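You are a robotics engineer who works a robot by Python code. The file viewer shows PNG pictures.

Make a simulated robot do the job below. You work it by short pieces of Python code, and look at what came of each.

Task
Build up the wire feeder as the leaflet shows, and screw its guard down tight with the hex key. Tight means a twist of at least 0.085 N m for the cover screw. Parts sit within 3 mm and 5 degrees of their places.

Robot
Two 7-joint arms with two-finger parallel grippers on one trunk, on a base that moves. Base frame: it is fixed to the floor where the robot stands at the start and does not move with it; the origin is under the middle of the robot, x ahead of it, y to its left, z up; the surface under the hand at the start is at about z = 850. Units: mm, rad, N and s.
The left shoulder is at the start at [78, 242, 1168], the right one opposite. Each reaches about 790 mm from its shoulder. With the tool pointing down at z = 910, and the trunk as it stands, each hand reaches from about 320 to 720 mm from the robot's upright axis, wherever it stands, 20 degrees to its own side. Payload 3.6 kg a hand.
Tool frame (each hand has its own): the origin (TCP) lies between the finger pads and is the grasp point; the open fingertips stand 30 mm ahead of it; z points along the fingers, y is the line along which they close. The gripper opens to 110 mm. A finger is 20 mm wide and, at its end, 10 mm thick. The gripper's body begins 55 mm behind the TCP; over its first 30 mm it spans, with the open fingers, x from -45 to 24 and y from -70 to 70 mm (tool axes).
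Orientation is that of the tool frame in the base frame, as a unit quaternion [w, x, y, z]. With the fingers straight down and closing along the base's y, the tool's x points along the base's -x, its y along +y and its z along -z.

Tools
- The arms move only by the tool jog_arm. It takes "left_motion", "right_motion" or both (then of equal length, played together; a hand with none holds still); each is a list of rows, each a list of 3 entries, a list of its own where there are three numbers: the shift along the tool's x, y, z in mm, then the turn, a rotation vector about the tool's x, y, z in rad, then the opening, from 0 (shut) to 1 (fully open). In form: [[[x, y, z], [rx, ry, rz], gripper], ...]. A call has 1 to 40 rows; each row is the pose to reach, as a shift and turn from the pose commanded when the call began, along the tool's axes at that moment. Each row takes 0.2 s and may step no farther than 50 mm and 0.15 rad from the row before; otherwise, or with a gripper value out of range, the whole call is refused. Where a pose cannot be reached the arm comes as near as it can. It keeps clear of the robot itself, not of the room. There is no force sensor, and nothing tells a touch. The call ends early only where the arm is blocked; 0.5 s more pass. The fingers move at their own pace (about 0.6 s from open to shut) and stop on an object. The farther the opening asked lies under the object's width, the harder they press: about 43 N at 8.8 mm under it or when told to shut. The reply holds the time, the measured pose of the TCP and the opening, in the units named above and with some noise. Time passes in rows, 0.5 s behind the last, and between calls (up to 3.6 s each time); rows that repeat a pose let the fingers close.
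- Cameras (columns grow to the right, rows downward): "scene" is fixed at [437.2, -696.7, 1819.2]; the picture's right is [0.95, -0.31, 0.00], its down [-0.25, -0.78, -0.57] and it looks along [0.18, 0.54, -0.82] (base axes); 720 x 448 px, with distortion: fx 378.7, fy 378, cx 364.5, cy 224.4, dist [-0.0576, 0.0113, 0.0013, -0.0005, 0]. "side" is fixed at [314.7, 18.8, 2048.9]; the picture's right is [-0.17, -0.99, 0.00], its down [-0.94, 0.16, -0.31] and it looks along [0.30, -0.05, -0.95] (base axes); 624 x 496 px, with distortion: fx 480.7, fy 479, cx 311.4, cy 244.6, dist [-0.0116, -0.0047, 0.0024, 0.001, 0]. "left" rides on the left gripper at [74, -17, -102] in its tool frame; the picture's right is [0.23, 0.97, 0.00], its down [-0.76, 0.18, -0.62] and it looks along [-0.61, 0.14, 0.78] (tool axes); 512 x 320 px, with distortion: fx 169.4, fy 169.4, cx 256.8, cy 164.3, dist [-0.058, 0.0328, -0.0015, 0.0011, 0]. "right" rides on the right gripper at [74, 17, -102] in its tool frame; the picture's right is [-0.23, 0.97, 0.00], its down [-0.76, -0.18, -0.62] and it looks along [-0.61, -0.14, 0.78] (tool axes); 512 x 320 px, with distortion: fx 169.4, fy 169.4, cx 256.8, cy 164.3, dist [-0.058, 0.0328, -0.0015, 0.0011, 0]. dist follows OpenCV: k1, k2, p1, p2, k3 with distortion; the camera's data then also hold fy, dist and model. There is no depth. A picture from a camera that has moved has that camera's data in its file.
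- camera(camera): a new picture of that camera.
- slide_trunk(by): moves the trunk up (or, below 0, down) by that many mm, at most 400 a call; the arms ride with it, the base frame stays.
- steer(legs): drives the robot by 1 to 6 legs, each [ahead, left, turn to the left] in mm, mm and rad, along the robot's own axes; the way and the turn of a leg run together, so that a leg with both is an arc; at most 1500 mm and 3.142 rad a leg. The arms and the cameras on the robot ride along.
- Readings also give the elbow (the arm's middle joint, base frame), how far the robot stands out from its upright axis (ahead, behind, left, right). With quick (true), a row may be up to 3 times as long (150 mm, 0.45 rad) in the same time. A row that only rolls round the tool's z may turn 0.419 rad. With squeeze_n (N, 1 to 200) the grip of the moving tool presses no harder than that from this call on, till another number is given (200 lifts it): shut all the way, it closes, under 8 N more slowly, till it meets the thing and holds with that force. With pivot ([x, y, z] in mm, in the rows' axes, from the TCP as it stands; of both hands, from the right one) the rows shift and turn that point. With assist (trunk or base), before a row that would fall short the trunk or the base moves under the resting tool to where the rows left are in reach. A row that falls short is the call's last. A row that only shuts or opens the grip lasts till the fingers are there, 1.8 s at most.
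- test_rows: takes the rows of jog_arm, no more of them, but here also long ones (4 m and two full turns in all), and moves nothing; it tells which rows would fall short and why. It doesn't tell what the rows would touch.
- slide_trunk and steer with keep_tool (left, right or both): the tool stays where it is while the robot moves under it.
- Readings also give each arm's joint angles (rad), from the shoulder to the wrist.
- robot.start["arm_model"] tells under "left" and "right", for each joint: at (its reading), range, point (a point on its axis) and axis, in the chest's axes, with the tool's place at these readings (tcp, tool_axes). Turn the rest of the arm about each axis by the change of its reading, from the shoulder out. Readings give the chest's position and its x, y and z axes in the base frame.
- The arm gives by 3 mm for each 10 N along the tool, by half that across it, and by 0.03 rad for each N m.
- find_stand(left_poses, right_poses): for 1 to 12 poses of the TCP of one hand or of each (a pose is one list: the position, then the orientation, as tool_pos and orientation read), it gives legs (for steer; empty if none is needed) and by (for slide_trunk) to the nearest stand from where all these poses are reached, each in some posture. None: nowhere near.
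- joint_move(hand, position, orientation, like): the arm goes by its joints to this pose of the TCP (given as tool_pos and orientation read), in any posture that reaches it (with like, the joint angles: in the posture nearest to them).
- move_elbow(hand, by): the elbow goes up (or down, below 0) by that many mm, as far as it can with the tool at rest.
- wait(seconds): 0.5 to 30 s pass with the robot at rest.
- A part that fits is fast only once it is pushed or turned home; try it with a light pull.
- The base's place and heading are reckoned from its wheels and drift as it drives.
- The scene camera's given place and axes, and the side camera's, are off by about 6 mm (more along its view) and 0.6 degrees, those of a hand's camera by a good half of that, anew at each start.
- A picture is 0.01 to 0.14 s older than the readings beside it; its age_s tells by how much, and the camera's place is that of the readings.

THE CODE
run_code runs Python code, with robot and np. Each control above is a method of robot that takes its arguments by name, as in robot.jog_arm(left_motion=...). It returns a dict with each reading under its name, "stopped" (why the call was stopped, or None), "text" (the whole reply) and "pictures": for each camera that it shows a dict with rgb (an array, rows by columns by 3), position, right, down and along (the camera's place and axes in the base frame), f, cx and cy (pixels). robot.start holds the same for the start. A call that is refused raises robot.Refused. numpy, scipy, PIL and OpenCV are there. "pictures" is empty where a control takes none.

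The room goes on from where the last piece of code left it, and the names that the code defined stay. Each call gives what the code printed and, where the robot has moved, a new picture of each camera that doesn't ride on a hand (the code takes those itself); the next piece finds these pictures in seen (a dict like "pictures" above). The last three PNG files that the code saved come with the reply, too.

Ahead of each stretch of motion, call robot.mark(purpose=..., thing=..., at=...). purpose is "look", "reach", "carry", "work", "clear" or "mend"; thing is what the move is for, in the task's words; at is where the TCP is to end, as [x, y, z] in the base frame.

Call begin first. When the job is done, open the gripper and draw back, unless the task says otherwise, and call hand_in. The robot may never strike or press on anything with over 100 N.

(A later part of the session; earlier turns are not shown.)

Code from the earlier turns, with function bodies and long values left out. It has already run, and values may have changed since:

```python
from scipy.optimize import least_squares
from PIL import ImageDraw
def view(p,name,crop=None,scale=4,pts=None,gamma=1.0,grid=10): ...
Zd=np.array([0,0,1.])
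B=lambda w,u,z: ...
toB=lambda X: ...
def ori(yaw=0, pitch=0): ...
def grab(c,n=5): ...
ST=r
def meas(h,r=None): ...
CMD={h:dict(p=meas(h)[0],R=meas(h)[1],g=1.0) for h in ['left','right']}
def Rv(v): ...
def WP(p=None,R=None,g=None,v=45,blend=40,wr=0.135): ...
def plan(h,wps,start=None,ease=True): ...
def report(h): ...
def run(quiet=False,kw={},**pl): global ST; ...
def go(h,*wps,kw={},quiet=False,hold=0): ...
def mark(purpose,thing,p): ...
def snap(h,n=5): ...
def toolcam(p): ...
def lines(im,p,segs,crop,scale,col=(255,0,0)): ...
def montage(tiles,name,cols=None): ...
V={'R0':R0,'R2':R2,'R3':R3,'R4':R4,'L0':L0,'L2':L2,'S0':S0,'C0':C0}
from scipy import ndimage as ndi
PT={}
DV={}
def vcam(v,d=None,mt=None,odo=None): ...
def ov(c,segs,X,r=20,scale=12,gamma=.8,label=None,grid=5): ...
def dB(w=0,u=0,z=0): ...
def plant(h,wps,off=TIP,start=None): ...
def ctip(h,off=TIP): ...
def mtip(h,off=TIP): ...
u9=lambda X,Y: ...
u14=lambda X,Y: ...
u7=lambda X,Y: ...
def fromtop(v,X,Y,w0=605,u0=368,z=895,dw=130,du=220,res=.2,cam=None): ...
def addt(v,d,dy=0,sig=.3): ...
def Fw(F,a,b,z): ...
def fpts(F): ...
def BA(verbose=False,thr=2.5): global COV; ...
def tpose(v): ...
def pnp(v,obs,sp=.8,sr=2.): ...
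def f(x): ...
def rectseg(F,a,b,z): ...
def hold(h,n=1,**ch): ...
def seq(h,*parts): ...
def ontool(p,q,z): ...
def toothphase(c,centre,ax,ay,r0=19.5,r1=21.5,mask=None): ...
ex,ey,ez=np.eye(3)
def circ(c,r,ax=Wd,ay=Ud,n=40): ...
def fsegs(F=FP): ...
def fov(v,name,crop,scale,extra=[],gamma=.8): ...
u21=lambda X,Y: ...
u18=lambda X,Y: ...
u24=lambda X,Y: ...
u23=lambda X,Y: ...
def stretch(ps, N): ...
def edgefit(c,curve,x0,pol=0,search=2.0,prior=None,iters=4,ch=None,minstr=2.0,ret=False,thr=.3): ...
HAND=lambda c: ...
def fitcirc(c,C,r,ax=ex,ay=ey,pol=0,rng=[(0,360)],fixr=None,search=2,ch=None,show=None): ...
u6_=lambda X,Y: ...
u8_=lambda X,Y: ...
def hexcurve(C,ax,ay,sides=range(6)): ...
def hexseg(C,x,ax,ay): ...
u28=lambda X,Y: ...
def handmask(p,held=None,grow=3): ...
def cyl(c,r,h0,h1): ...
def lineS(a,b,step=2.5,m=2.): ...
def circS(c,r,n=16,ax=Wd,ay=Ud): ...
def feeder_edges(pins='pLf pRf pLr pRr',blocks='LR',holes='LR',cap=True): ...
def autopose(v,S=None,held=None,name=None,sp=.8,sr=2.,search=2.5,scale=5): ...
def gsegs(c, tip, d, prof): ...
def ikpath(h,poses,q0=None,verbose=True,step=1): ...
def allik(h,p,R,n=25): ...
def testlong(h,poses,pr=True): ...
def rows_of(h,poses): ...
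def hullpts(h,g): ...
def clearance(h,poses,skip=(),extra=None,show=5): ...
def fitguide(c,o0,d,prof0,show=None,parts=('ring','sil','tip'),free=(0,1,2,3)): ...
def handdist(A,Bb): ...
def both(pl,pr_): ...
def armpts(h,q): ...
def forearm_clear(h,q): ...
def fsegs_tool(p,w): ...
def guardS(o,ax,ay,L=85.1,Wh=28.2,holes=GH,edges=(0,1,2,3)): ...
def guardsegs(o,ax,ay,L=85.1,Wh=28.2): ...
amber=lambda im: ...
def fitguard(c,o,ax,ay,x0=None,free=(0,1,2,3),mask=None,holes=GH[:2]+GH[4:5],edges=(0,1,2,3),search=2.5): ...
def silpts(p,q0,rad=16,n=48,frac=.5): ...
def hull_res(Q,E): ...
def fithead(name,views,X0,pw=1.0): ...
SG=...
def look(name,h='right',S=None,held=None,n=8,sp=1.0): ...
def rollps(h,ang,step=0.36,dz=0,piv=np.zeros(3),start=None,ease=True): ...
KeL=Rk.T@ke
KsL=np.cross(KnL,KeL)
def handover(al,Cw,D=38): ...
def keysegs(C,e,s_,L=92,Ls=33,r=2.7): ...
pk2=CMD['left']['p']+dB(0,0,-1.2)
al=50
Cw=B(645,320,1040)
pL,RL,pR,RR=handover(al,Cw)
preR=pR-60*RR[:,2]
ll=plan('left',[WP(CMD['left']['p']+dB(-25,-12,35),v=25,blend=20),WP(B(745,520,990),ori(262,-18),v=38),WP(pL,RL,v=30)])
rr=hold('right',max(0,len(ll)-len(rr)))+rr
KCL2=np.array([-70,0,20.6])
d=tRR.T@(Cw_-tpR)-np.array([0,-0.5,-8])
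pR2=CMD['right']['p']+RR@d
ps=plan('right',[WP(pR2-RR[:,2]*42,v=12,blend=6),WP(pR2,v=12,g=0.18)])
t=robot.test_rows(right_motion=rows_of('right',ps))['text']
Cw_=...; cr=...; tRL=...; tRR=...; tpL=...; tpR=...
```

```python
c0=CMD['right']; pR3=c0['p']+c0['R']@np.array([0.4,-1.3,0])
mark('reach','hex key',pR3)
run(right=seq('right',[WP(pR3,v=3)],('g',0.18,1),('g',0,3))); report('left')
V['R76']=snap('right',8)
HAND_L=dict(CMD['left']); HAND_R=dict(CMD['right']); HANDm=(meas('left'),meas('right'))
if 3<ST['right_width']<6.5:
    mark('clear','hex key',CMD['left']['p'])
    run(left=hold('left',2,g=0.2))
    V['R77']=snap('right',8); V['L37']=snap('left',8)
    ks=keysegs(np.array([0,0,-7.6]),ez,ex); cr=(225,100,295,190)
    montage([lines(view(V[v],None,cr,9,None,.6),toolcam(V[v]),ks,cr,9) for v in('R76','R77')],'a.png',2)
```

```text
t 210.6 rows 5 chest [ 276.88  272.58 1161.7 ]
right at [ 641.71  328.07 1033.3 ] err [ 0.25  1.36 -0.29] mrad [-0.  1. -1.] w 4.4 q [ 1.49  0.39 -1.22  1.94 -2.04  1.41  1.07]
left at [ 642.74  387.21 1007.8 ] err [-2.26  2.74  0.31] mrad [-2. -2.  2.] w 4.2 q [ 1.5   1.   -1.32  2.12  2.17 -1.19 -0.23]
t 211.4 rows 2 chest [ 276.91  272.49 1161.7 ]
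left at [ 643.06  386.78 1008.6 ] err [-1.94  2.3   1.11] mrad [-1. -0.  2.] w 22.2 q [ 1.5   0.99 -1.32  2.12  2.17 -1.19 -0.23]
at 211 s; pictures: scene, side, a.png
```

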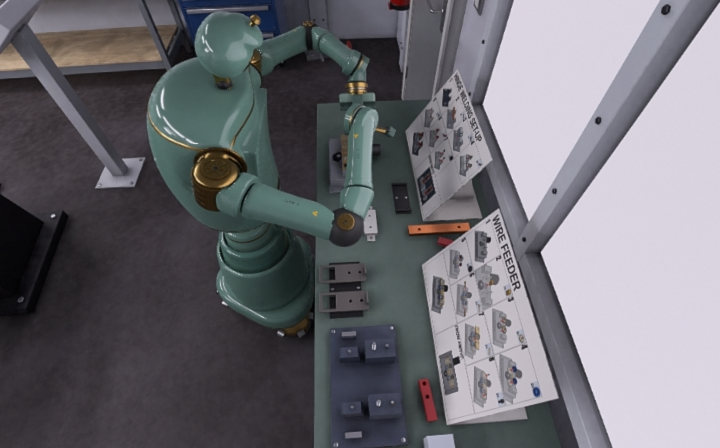

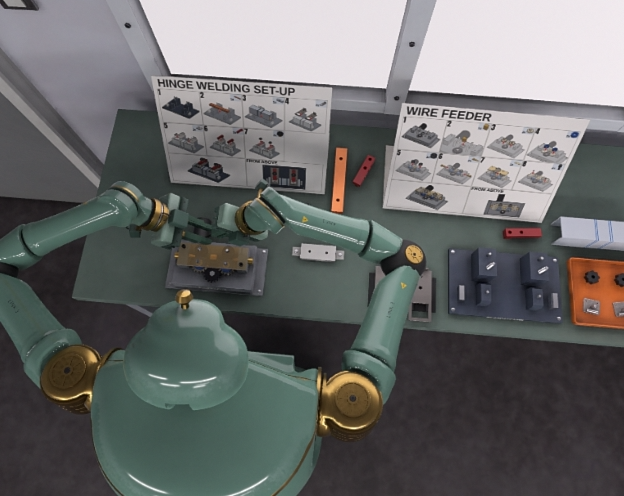

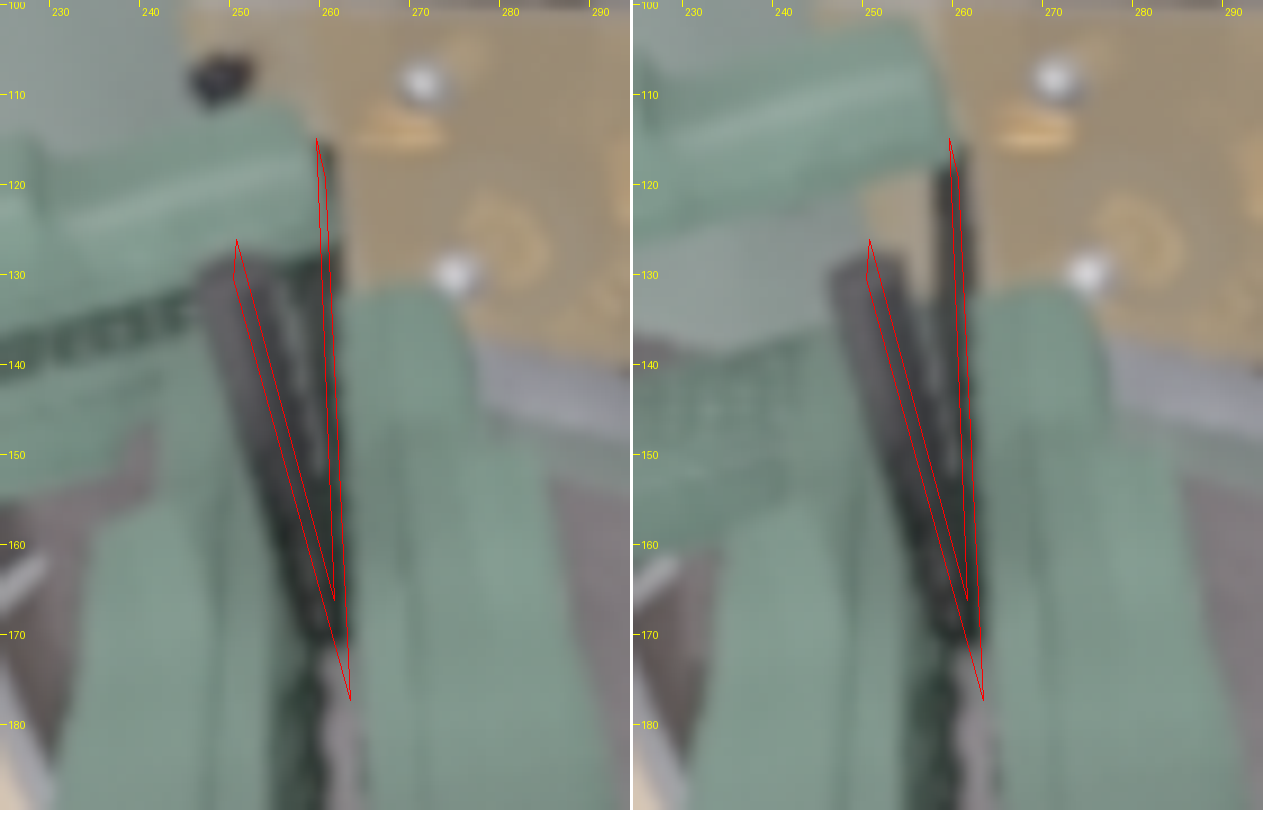

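```python
KT=np.array([0,0,83.5])
cl=CMD['left']; pw=B(650,565,968)
ll=plan('left',[WP(cl['p']-cl['R'][:,2]*30,v=15,blend=12),WP(pw,v=30)])
hl=np.r_[PT['holeL'][:2],928.3]; hr=np.r_[PT['holeR'][:2],928.3]
Rs=ori(25); ph=hl+9*Zd-Rs@KT
rr=hold('right',2)+plan('right',[WP(B(640,365,1045),ori(-110,0)@Rv(np.array([0.2,0,0])*0),v=20,wr=.146),WP(ph+dB(0,-10,15),ori(5),v=20,blend=10,wr=.146),WP(ph,Rs,v=10,wr=.146)])
print(len(ll),len(rr),handdist(ll,rr)); clearance('left',ll); clearance('right',rr); ikpath('right',rr); ikpath('left',ll)
print([tuple(np.round(toB(q['p']+q['R']@KT)).astype(int).tolist()) for q in rr[::2]])
t=robot.test_rows(**both(ll,rr))['text']; print(t)
montage([ov(vcam('L37'),keysegs(meas('right')[0]+meas('right')[1]@np.array([0,0,-7.6]),meas('right')[1][:,2],meas('right')[1][:,0],91),meas('right')[0]+meas('right')[1]@np.array([0,0,65.]),30,12,.6)],'a.png',1)
```

```text
9 29 [ 19.  20.  39.  63.  88. 113. 138. 164. 176. 164. 152. 141. 132. 125. 118. 111. 107. 104. 102. 102. 104. 100.  95.  91.  89.  82.  73.  63.  59.]
clear: [('pins', 'finger', 58.9, 0), ('blkL', 'finger', 59.0, 5), ('rolls', 'finger', 72.0, 4), ('body', 'finger', 76.1, 5), ('motor', 'finger', 82.9, 4)]
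clear: [('pins', 'finger', 69.2, 28), ('blkL', 'finger', 75.8, 28), ('rolls', 'finger', 79.8, 28), ('blkR', 'finger', 94.2, 0), ('motor', 'finger', 97.9, 28)]
right worst 0.00 end q [ 2.04 -0.34 -1.74  1.17 -1.73  1.73 -2.66] margin 0.06
left worst 0.00 end q [ 1.35  1.36 -1.29  1.89  2.55 -1.38 -0.83] margin 0.31
[(641, 380, 970), (640, 380, 969), (634, 378, 965), (632, 375, 962), (632, 372, 960), (634, 371, 960), (636, 373, 960), (637, 380, 959), (636, 389, 958), (635, 398, 957), (633, 408, 956), (632, 417, 954), (630, 427, 953), (629, 436, 946), (629, 442, 937)]
every row is in reach
at 211 s; pictures: scene, side, a.png
```

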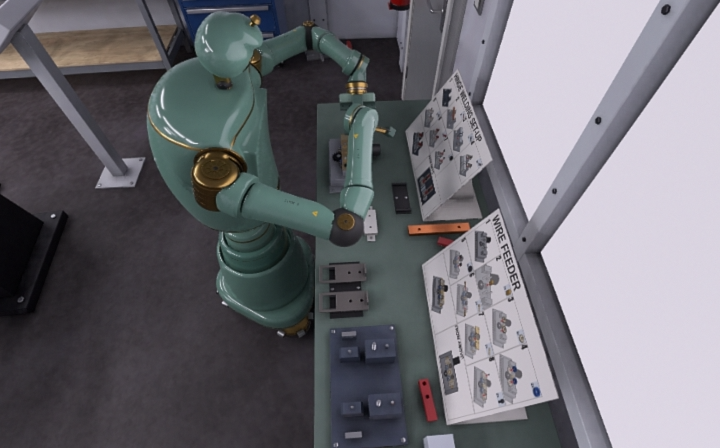

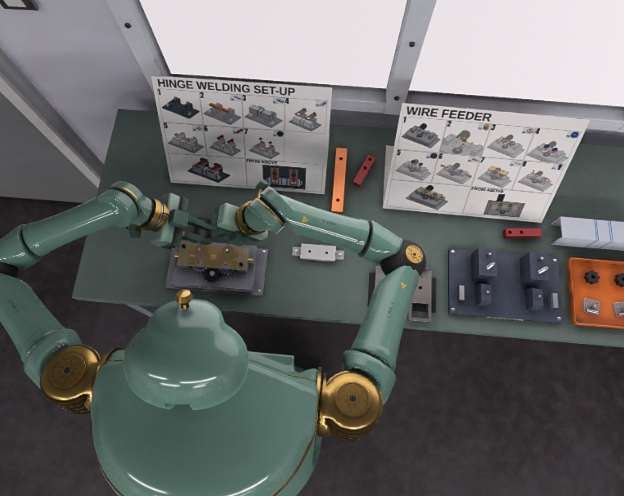

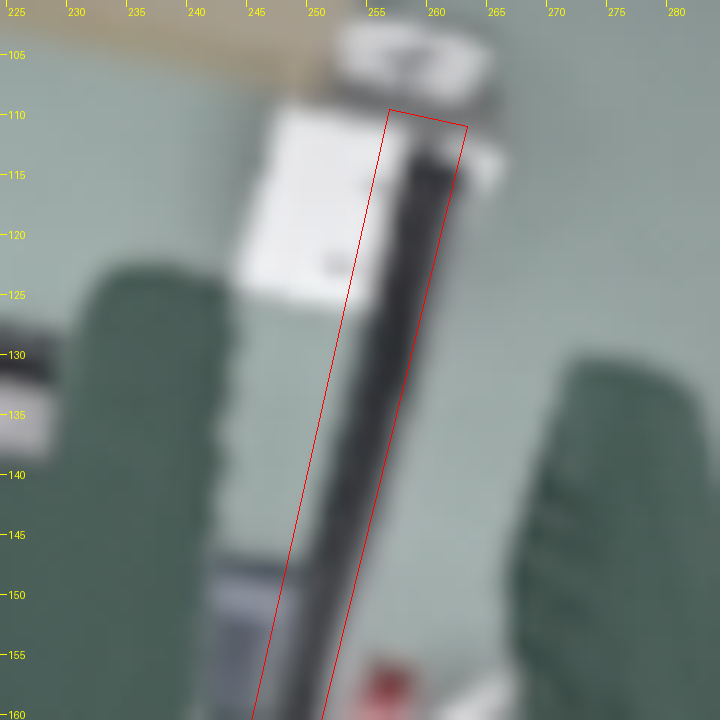

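```python
KT=np.array([0.3,0,81.5]); hl=np.r_[PT['holeL'][:2],927.5]; hr=np.r_[PT['holeR'][:2],927.3]
ph=hl+7*Zd-Rs@KT
rr=hold('right',2)+plan('right',[WP(B(640,365,1045),ori(-110),v=20,wr=.146),WP(ph+dB(0,-10,15),ori(5),v=20,blend=10,wr=.146),WP(ph,Rs,v=10,wr=.146)])
mark('carry','hex key',ph-10*Zd)
run(left=ll,right=rr)
V['R78']=snap('right',10); V['L38']=snap('left',10)
heldK=np.r_[circ(np.array([0,0,-10.]),5,ex,ey),circ(np.array([0,0,88.]),6,ex,ey),[[36,4,-8],[36,-4,-8]]]
tp,tR=autopose('R78',SG,held=heldK,sp=1.0)
autopose('L38',SG,sp=1.0,name='c.png')
print('tip',toB(tp+tR@KT),'head',toB(hl),toB(tR[:,2]),'cmd',toB(ctip('right',KT)))
def keyov(v,tp,tR,h,r=14,sc=20,gamma=.5):
    c=vcam(v); T=tp+tR@KT; n=np.cross(tR[:,2],T-c['position']); n/=np.linalg.norm(n)
    return ov(c,[circ(T,2.2,ex,ey),[T+2.2*n,T+2.2*n-40*tR[:,2]],[T-2.2*n,T-2.2*n-40*tR[:,2]],circ(h,4.4,ex,ey),circ(h-5*Zd,4.4,ex,ey)],h+3*Zd,r,sc,gamma,v)
montage([keyov('R78',tp,tR,hl),keyov('L38',tp,tR,hl)],'a.png',2)
view(V['L38'],'b.png',None,2.5,gamma=.7,grid=20)
```

```text
t 217.6 rows 29 chest [ 274.99  272.3  1165.3 ]
left at [649.32 564.71 969.1 ] err [-0.68 -0.29  1.1 ] mrad [-1. -0.  2.] w 22.2 q [ 1.32  1.36 -1.27  1.89  2.54 -1.38 -0.83]
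right at [ 630.77  443.51 1017.3 ] err [1.2  1.52 1.3 ] mrad [-1.  4. -1.] w 4.4 q [ 2.03 -0.35 -1.76  1.16 -1.72  1.71 -2.66]
R78 corr [-0.89 -0.39  0.7 ] [ 0.03  0.57 -0.6 ] n 144 rms 0.25
L38 corr [13.55  3.61  2.35] [ 0.84 -0.4  -0.18] n 72 rms 0.76
tip [629.25 442.89 936.5 ] head [629.3  441.86 927.5 ] [-0. -0. -1.] cmd [629.3  441.86 934.5 ]
at 218 s; pictures: scene, side, c.png, a.png, b.png
```

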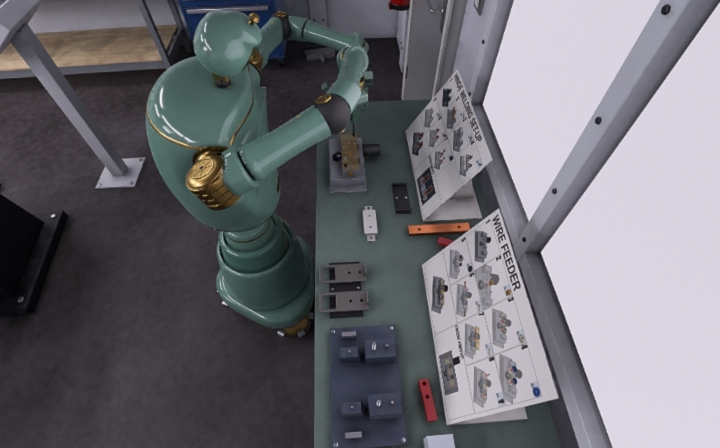

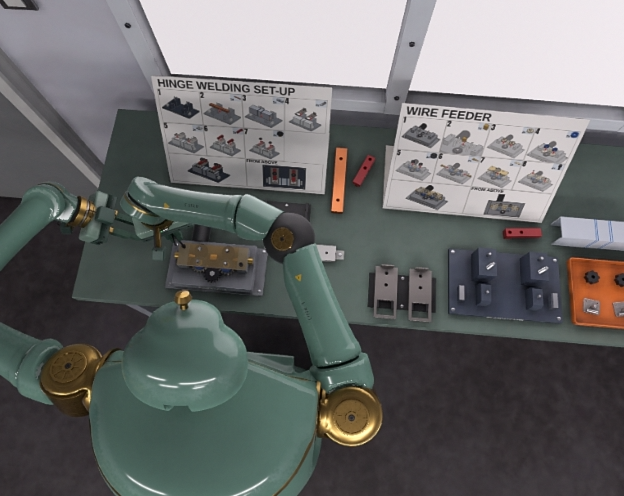

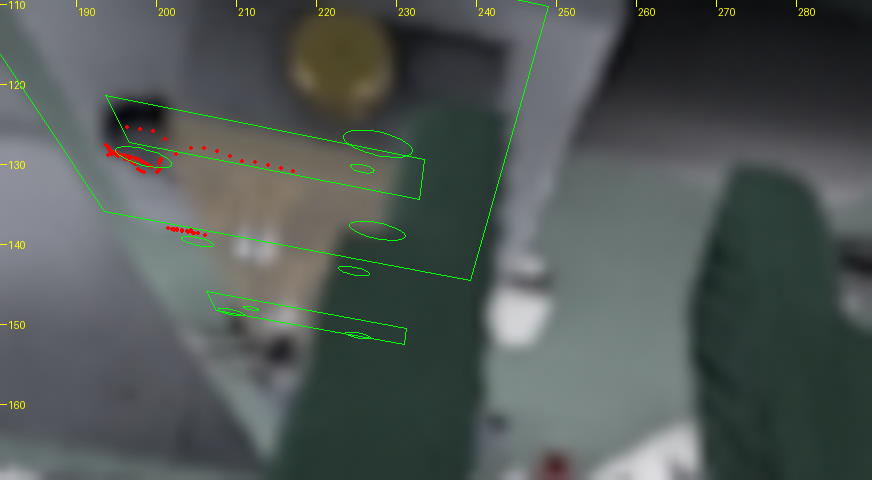

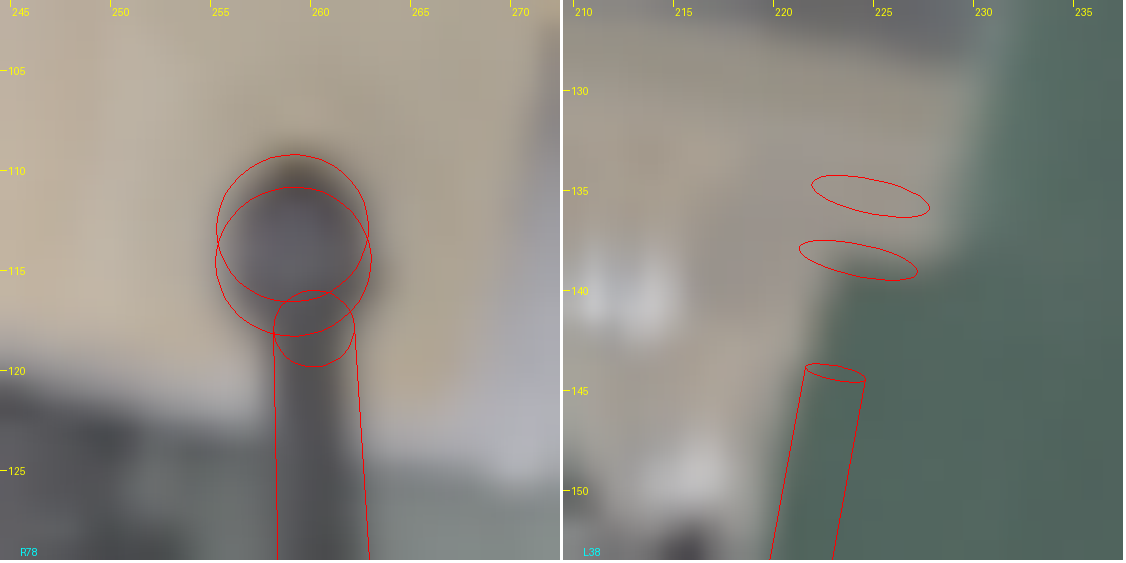

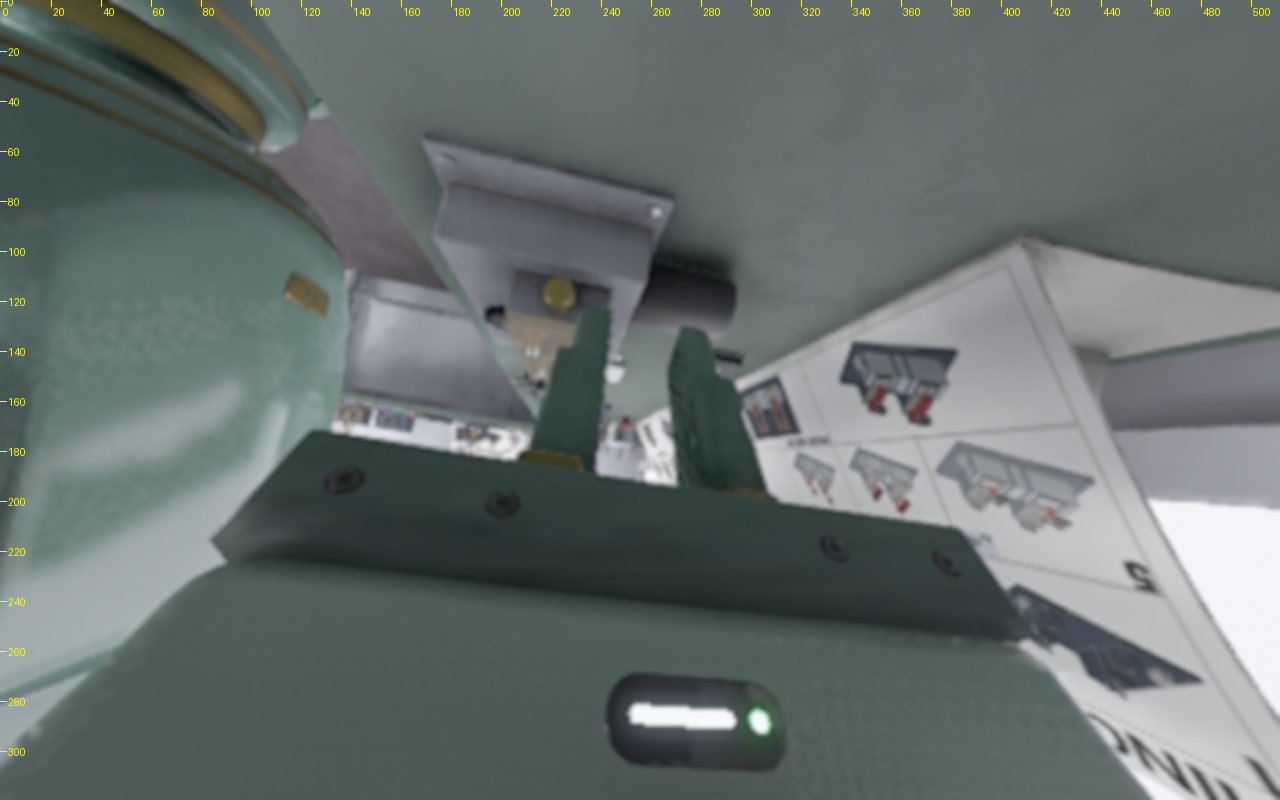

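```python
mark('look','cover screw',CMD['left']['p'])
run(left=hold('left',2,g=1.0))
V['L39']=snap('left',16); DV.pop('L38',None)
c=vcam('L39'); tp,tR=tpose('R78')
cr=(190,100,260,185)
im=lines(view(V['L39'],None,cr,13,None,.6),c,fsegs()+[circ(hl,4.4,ex,ey),circ(hl-5*Zd,4.4,ex,ey),[tp+tR@KT,tp+tR@(KT-50*ez)]],cr,13); im.save('a.png')
view(V['L39'],'b.png',(215,120,250,165),24,None,.6,5)
```

```text
t 218.7 rows 2 chest [ 274.99  272.3  1165.3 ]
left at [649.05 564.95 968.6 ] err [-0.95 -0.05  0.6 ] mrad [-3.  1.  1.] w 109.9 q [ 1.32  1.36 -1.27  1.88  2.55 -1.38 -0.83]
at 219 s; pictures: scene, side, a.png, b.png
```

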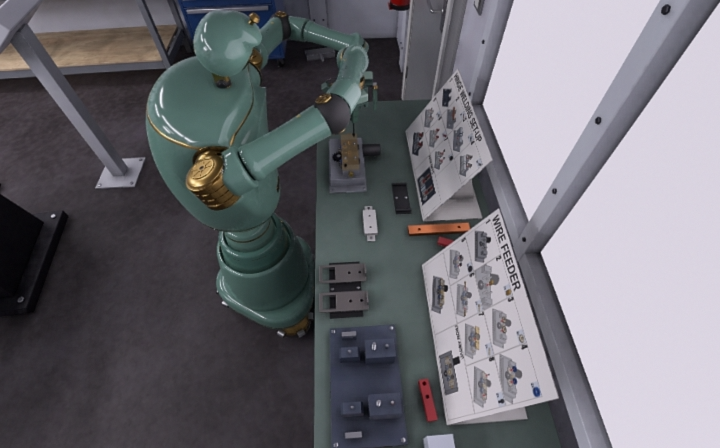

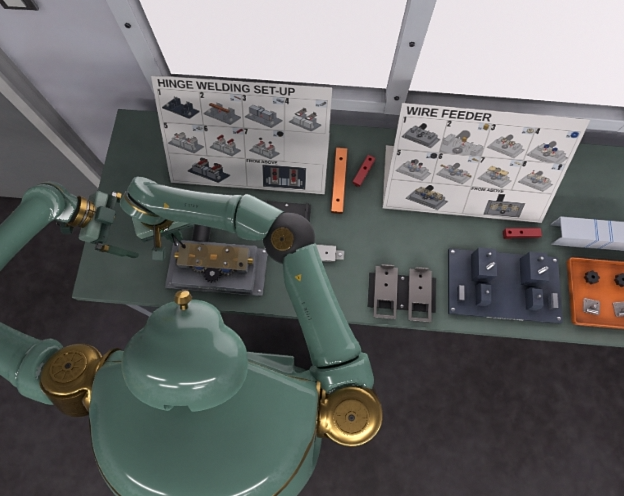

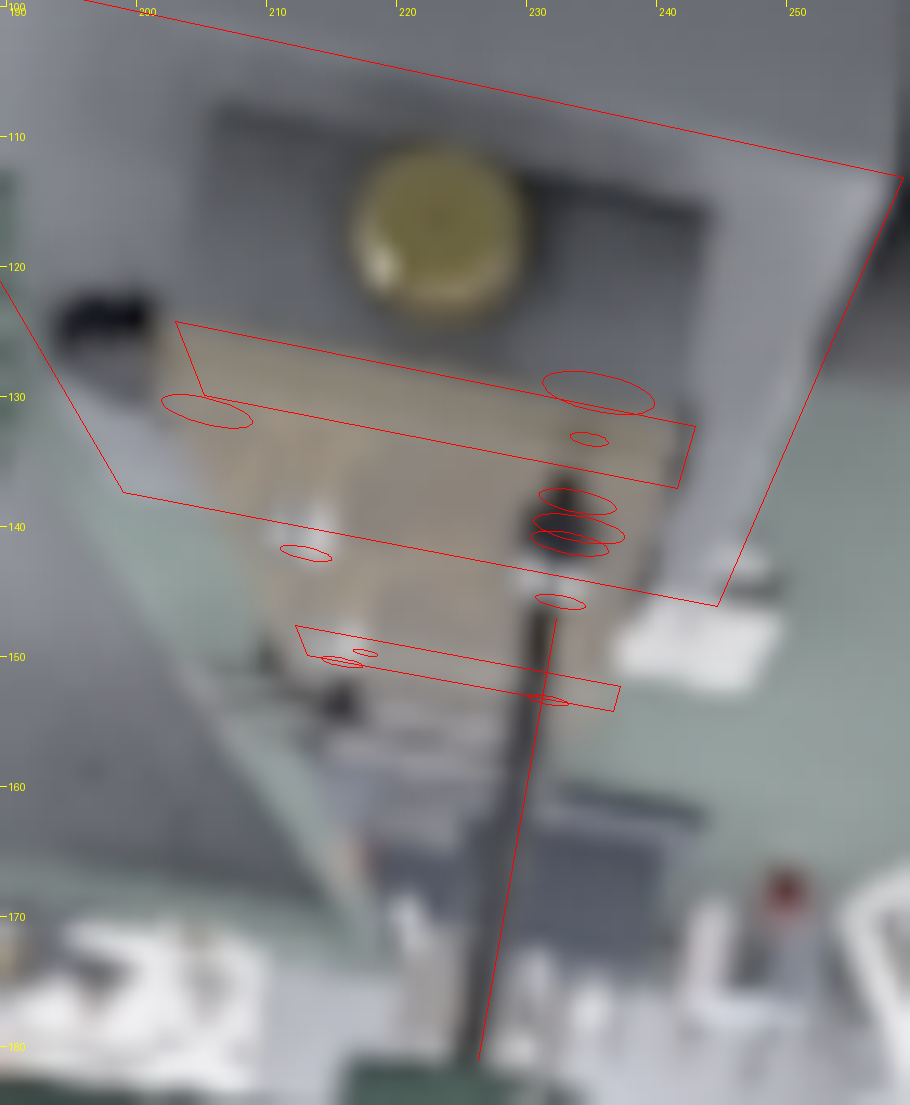

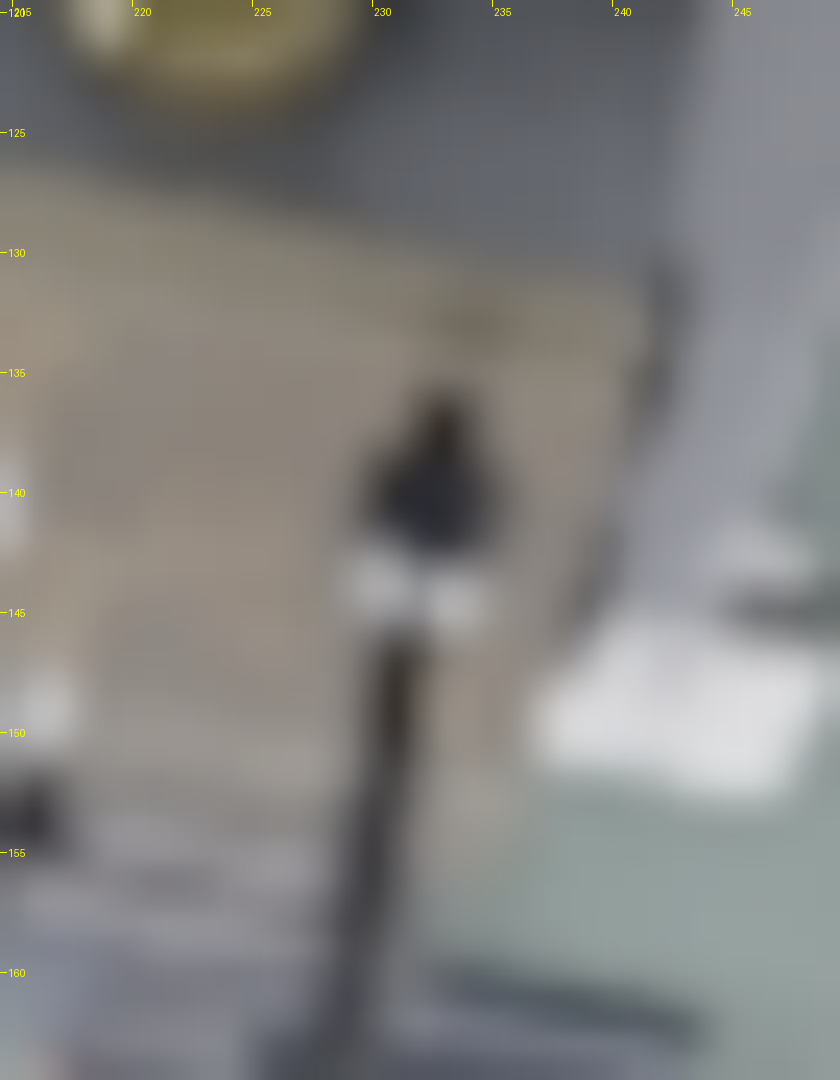

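```python
p1=CMD['right']['p']+dB(0,-0.8,-4.5)
mark('work','cover screw',p1-6*Zd)
go('right',WP(p1,v=2.5))
hl[2]=929.0
def both_views(k,h,nl=16):
    V['R%d'%k]=snap('right',10); V['LL%d'%k]=snap('left',nl)
    try: tp,tR=autopose('R%d'%k,SG,held=heldK,sp=1.0)
    except Exception as e: print('no registration'); tp,tR=meas('right')
    print('tip',toB(tp+tR@KT),'head',toB(h),'axis',np.round(toB(tR[:,2])*1000),'cmd',toB(ctip('right',KT)),'read',toB(mtip('right',KT)))
    return tp,tR
tp,tR=both_views(79,hl)
montage([keyov('R79',tp,tR,hl,12,22),view(V['LL79'],None,(220,130,244,154),22,None,.6,5)],'a.png',2)
```

```text
t 219.6 rows 3 chest [ 274.78  272.35 1165.3 ]
right at [ 630.07  443.01 1012.  ] err [0.5  1.83 0.5 ] mrad [ 1.  4. -3.] w 4.4 q [ 2.02 -0.34 -1.77  1.16 -1.72  1.7  -2.65]
R79 corr [-0.14 -0.62  1.71] [-0.09  0.24 -0.53] n 139 rms 0.25
tip [629.27 442.31 932.21] head [629.3  441.86 929.  ] axis [   -5.     0. -1000.] cmd [629.3  441.06 930.  ] read [629.43 442.93 930.5 ]
at 220 s; pictures: scene, side, a.png
```

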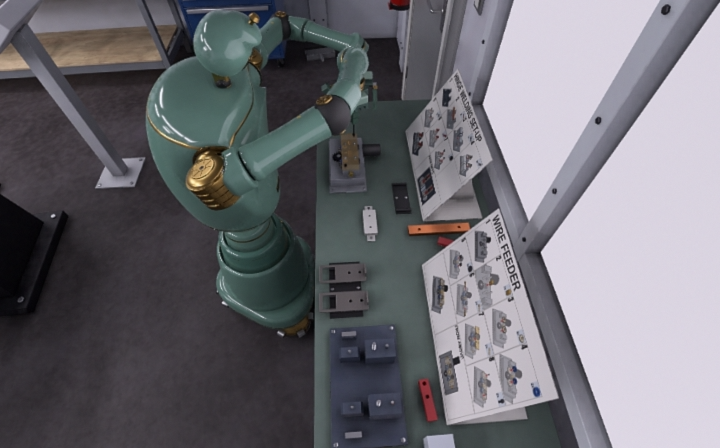

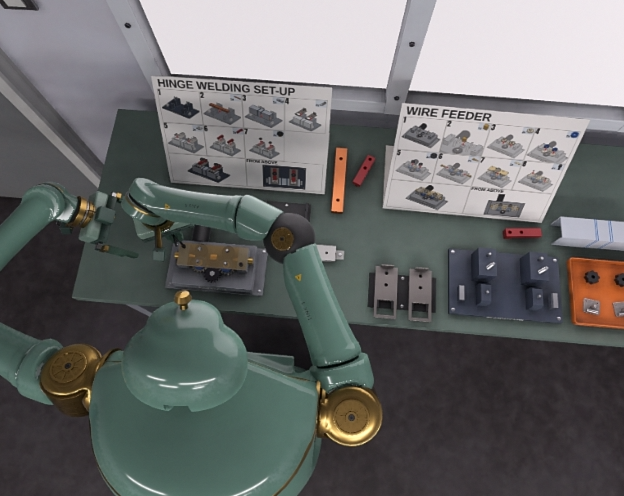

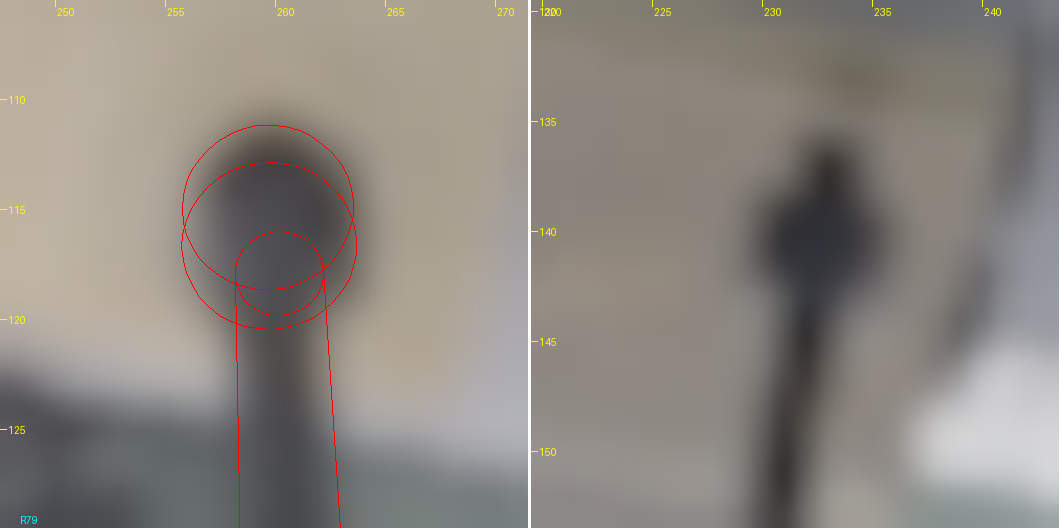

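```python
p1=CMD['right']['p']+dB(-0.15,-0.15,-4.0)
mark('work','cover screw',p1)
go('right',WP(p1,v=2.0))
tp,tR=both_views(80,hl)
montage([keyov('R80',tp,tR,hl,12,22),view(V['LL80'],None,(220,130,244,154),22,None,.6,5)],'a.png',2)
# height of the right hand as the left camera sees it (shift of the finger/gripper region against the fixed scene)
def shift(a,b,box,up=20):
    x0,y0,x1,y1=box; A=V[a]['rgb'].mean(2).astype(np.float32); Bb=V[b]['rgb'].mean(2).astype(np.float32)
    yy,xx=np.mgrid[y0:y1,x0:x1]; ref=A[y0:y1,x0:x1]
    f=lambda d:(ndi.map_coordinates(Bb,[yy+d[1],xx+d[0]],order=3)*d[2]+d[3]-ref).ravel()
    return least_squares(f,[0,0,1,0.],loss='soft_l1',f_scale=5).x[:2]
view(V['LL80'],'b.png',(190,100,270,200),10,None,.7)
print('scene',shift('LL79','LL80',(200,105,245,130)),'fingertip',shift('LL79','LL80',(212,174,234,183)))
print('right cam scene shift',shift('R79','R80',(170,70,240,110)))
```

```text
t 220.4 rows 4 chest [ 274.8   272.25 1165.3 ]
right at [ 629.35  441.8  1008.9 ] err [-0.07  0.76  1.4 ] mrad [ 4.  1. -5.] w 4.4 q [ 2.02 -0.34 -1.77  1.17 -1.73  1.69 -2.63]
R80 corr [0.35 0.19 1.69] [-0.02  0.34  0.56] n 143 rms 0.24
tip [629.29 442.16 929.09] head [629.3  441.86 929.  ] axis [   -2.     4. -1000.] cmd [629.15 440.91 926.  ] read [628.97 441.98 927.4 ]
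scene [ 0.   -0.02] fingertip [-0.05 -0.29]
right cam scene shift [-0.39  0.54]
at 220 s; pictures: scene, side, a.png, b.png
```

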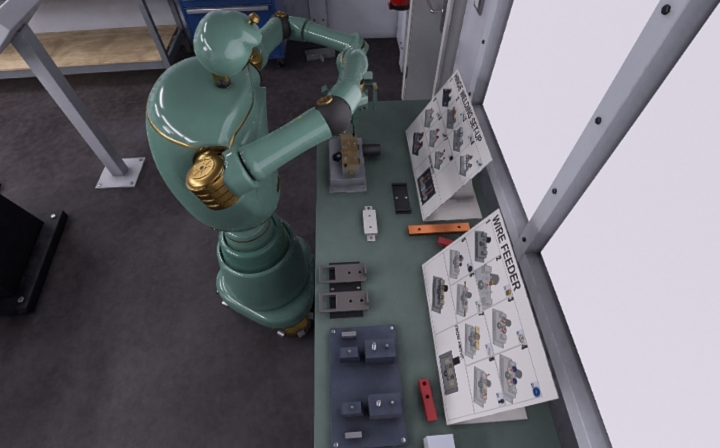

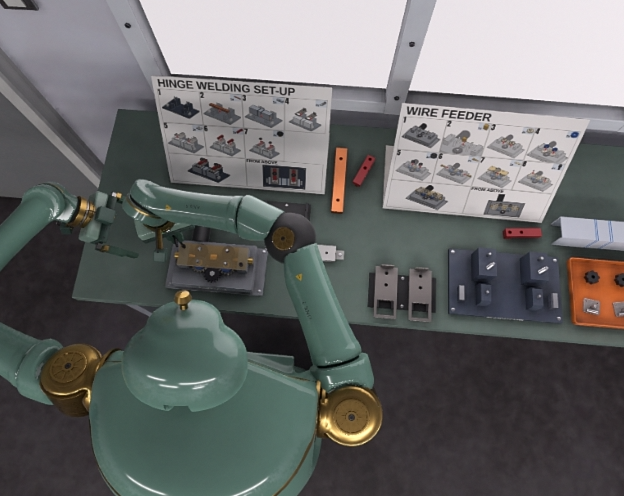

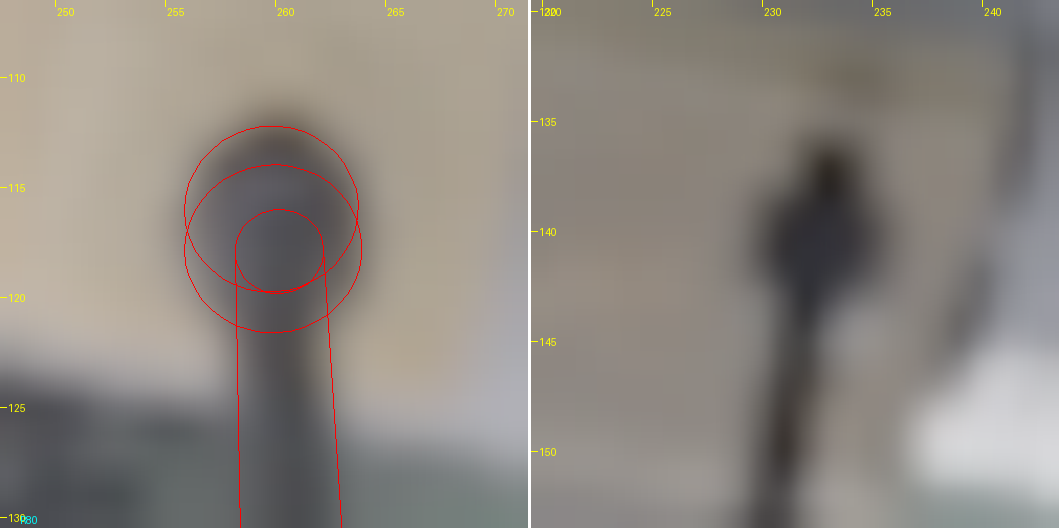

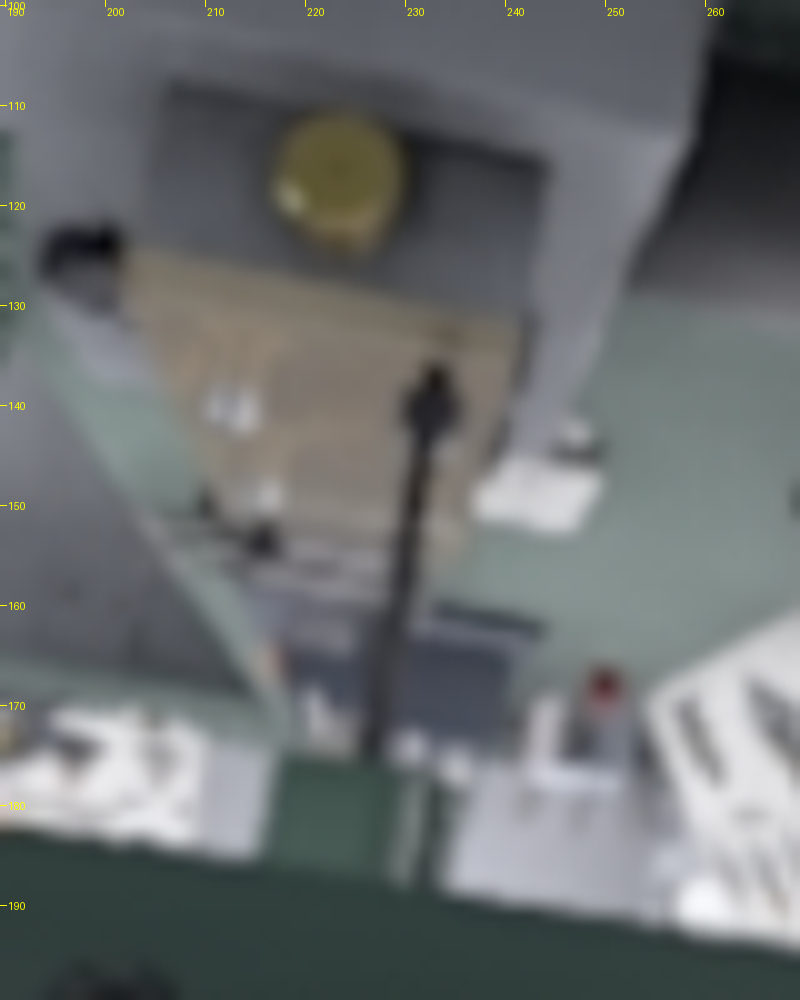

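```python
def tiprow(v,cols=(219,225),rows=(165,186)):
    a=V[v]['rgb']; g=a[...,1]-0.5*(a[...,0]+a[...,2]); t=np.arange(rows[0],rows[1],.05); out=[]
    for x in range(*cols):
        s=ndi.map_coordinates(g,[t,np.full_like(t,x)],order=3); d=ndi.gaussian_filter1d(s,12,order=1); out.append(t[d.argmax()])
    return np.mean(out)
print([round(tiprow(v),2) for v in('L39','LL79','LL80')])
c1=dict(CMD['right']); c1['p']=c1['p']-1.2*Zd
ps=[c1]+rollps('right',np.radians(66),step=np.radians(4.5),start=c1,ease=False)
mark('work','cover screw',c1['p']); run(right=ps); ROLL=66
tp,tR=both_views(81,hl); print(tiprow('LL81'))
montage([keyov('R81',tp,tR,hl,12,22),view(V['LL81'],None,(220,130,244,154),22,None,.6,5)],'a.png',2)
montage([view(V[v],None,(205,125,250,190),11,None,.7) for v in('LL80','LL81')],'b.png',2)
```

```text
[np.float64(181.32), np.float64(177.56), np.float64(175.17)]
t 224.0 rows 16 chest [ 276.54  272.7  1161.  ]
right at [ 629.18  441.24 1009.6 ] err [-0.23  0.2   3.3 ] mrad [-3. -5. -1.] w 4.4 q [ 2.   -0.34 -1.73  1.18 -1.79  1.74 -1.49]
R81 corr [0.16 1.09 0.51] [ 0.29 -0.21  0.07] n 121 rms 0.13
tip [629.58 442.28 928.61] head [629.3  441.86 929.  ] axis [    6.    -3. -1000.] cmd [629.19 441.23 924.8 ] read [629.4  441.16 928.1 ]
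173.60833333333528
at 224 s; pictures: scene, side, a.png, b.png
```

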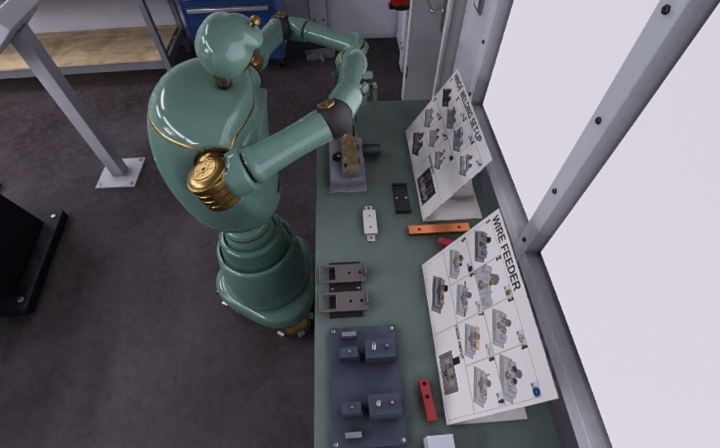

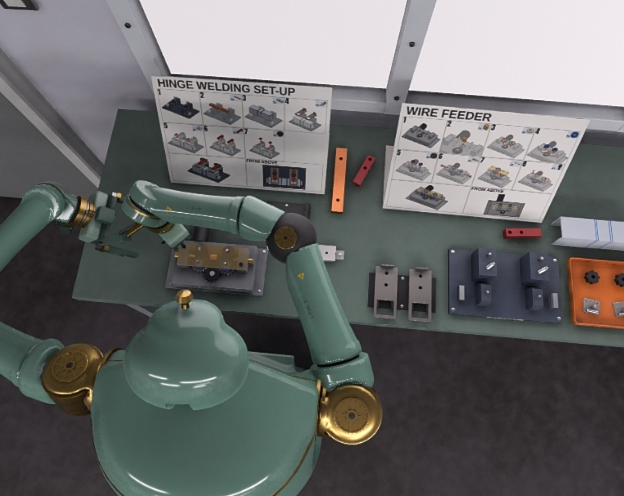

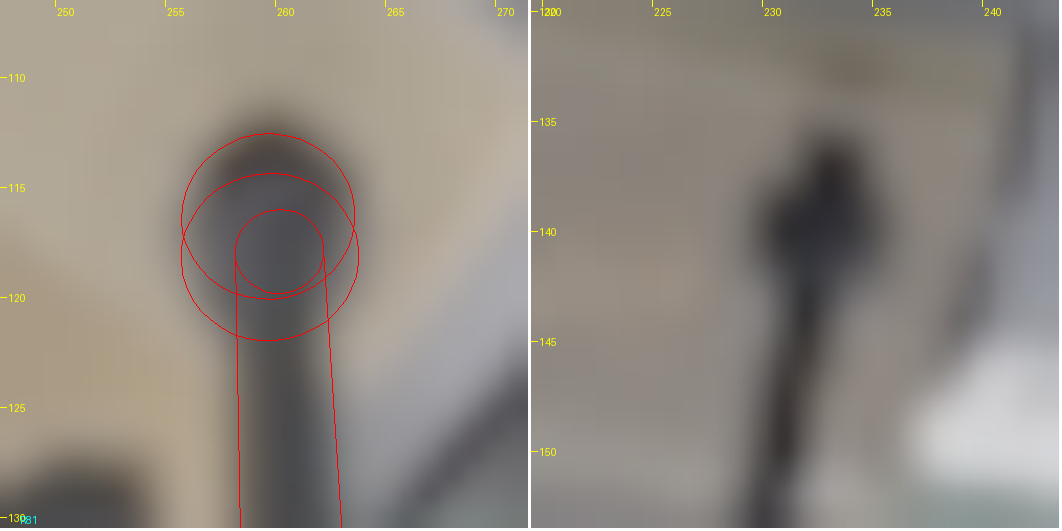

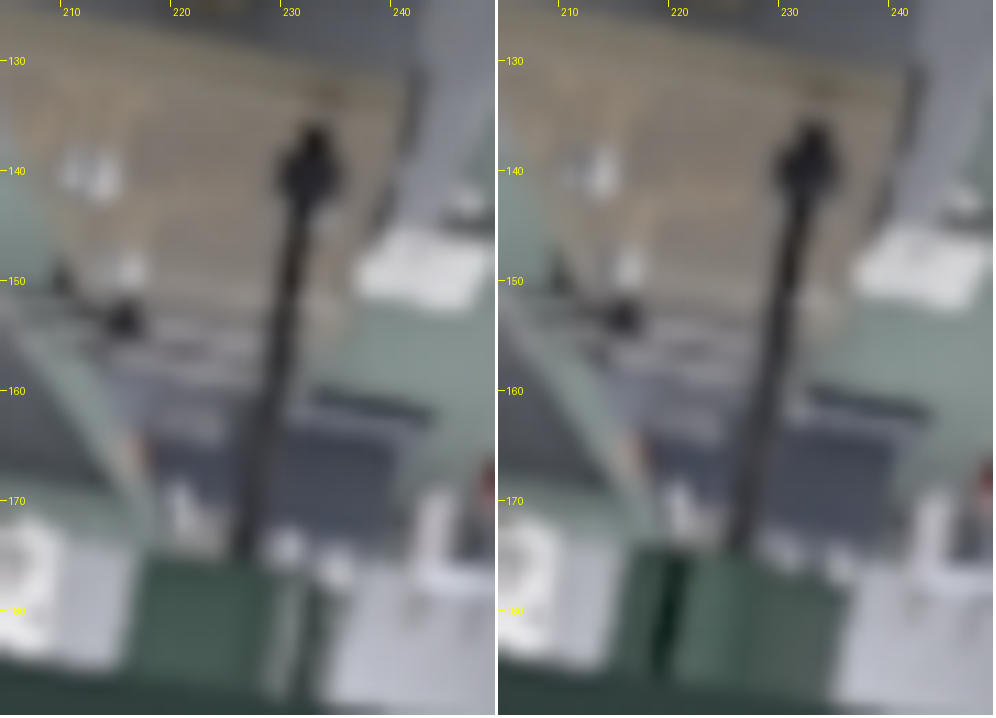

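```python
def headrow(v,ref='LL80',x0=232.45,y0=140.3,box=(200,105,245,130)):
    d=shift(ref,v,box); g=V[v]['rgb'].mean(2); t=np.arange(-6,6,.05); out=[]; prof=[]
    dirv=np.array([-0.167,1]); 
    for side in(-2.2,2.2):
        s=ndi.map_coordinates(g,[y0+d[1]+t+side*0.2,x0+d[0]+side+t*dirv[0]],order=3); bg=np.percentile(s,85); w=np.clip(bg-s-0.15*(bg-s.min()),0,None); out.append((w*t).sum()/w.sum()); prof.append(s)
    return np.round(d,2),np.round(out,2),round(float(np.mean(out)),2)
for v in('L39','LL79','LL80','LL81'): print(v,headrow(v),round(tiprow(v),2))
```

```text
L39 (array([-0.04, -0.04]), array([-0.6 , -0.99]), -0.8) 181.32
LL79 (array([0.  , 0.02]), array([ 0.14, -0.08]), 0.03) 177.56
LL80 (array([0., 0.]), array([ 0.2 , -0.58]), -0.19) 175.17
LL81 (array([ 0.01, -0.6 ]), array([ 0.36, -0.25]), 0.05) 173.61
at 224 s; pictures: none, as the robot has not moved
```

```python
ps=rollps('right',np.radians(120),step=0.3,dz=0.8)
mark('work','cover screw',ps[-1]['p'])
try: run(right=ps); print('dz rows accepted')
except robot.Refused as e:
    print(e); c1=dict(CMD['right']); c1['p']=c1['p']-0.8*Zd
    run(right=[c1]+rollps('right',np.radians(120),step=0.3,start=c1))
ROLL=186
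tp,tR=both_views(82,hl); print(headrow('LL82'),tiprow('LL82'))
def sidezoom(v,ref='LL80',box=(200,105,245,130),cr=(222,130,244,152),sc=20):
    d=shift(ref,v,box); p=dict(V[v]); p['rgb']=ndi.shift(V[v]['rgb'],(-d[1],-d[0],0),order=3); im=view(p,None,cr,sc,None,.6,5); ImageDraw.Draw(im).text((30,im.height-14),v,fill=(0,255,255)); return im
montage([sidezoom(v) for v in('LL80','LL81','LL82')],'a.png',3)
ks=keysegs(np.array([0,0,-7.6]),ez,ex); cr=(235,105,285,180)
montage([lines(view(V[v],None,cr,9,None,.6),toolcam(V[v]),ks,cr,9) for v in('R79','R81','R82')],'b.png',3)
```

```text
t 226.0 rows 8 chest [ 273.34  273.11 1170.8 ]
right at [ 628.62  441.4  1009.3 ] err [-0.79  0.36  3.8 ] mrad [-2.  6. -1.] w 4.4 q [ 1.87 -0.33 -1.62  1.17 -2.    1.87  0.56]
dz rows accepted
R82 corr [-0.29 -0.23 -0.42] [ 1.71 -6.48  0.44] n 113 rms 0.49
tip [628.68 441.27 927.38] head [629.3  441.86 929.  ] axis [    1.    -0. -1000.] cmd [629.7  441.14 924.  ] read [628.44 441.36 927.8 ]
(array([ 0.15, -0.65]), array([ 0.33, -0.29]), 0.02) 174.19166666666877
at 226 s; pictures: scene, side, a.png, b.png
```

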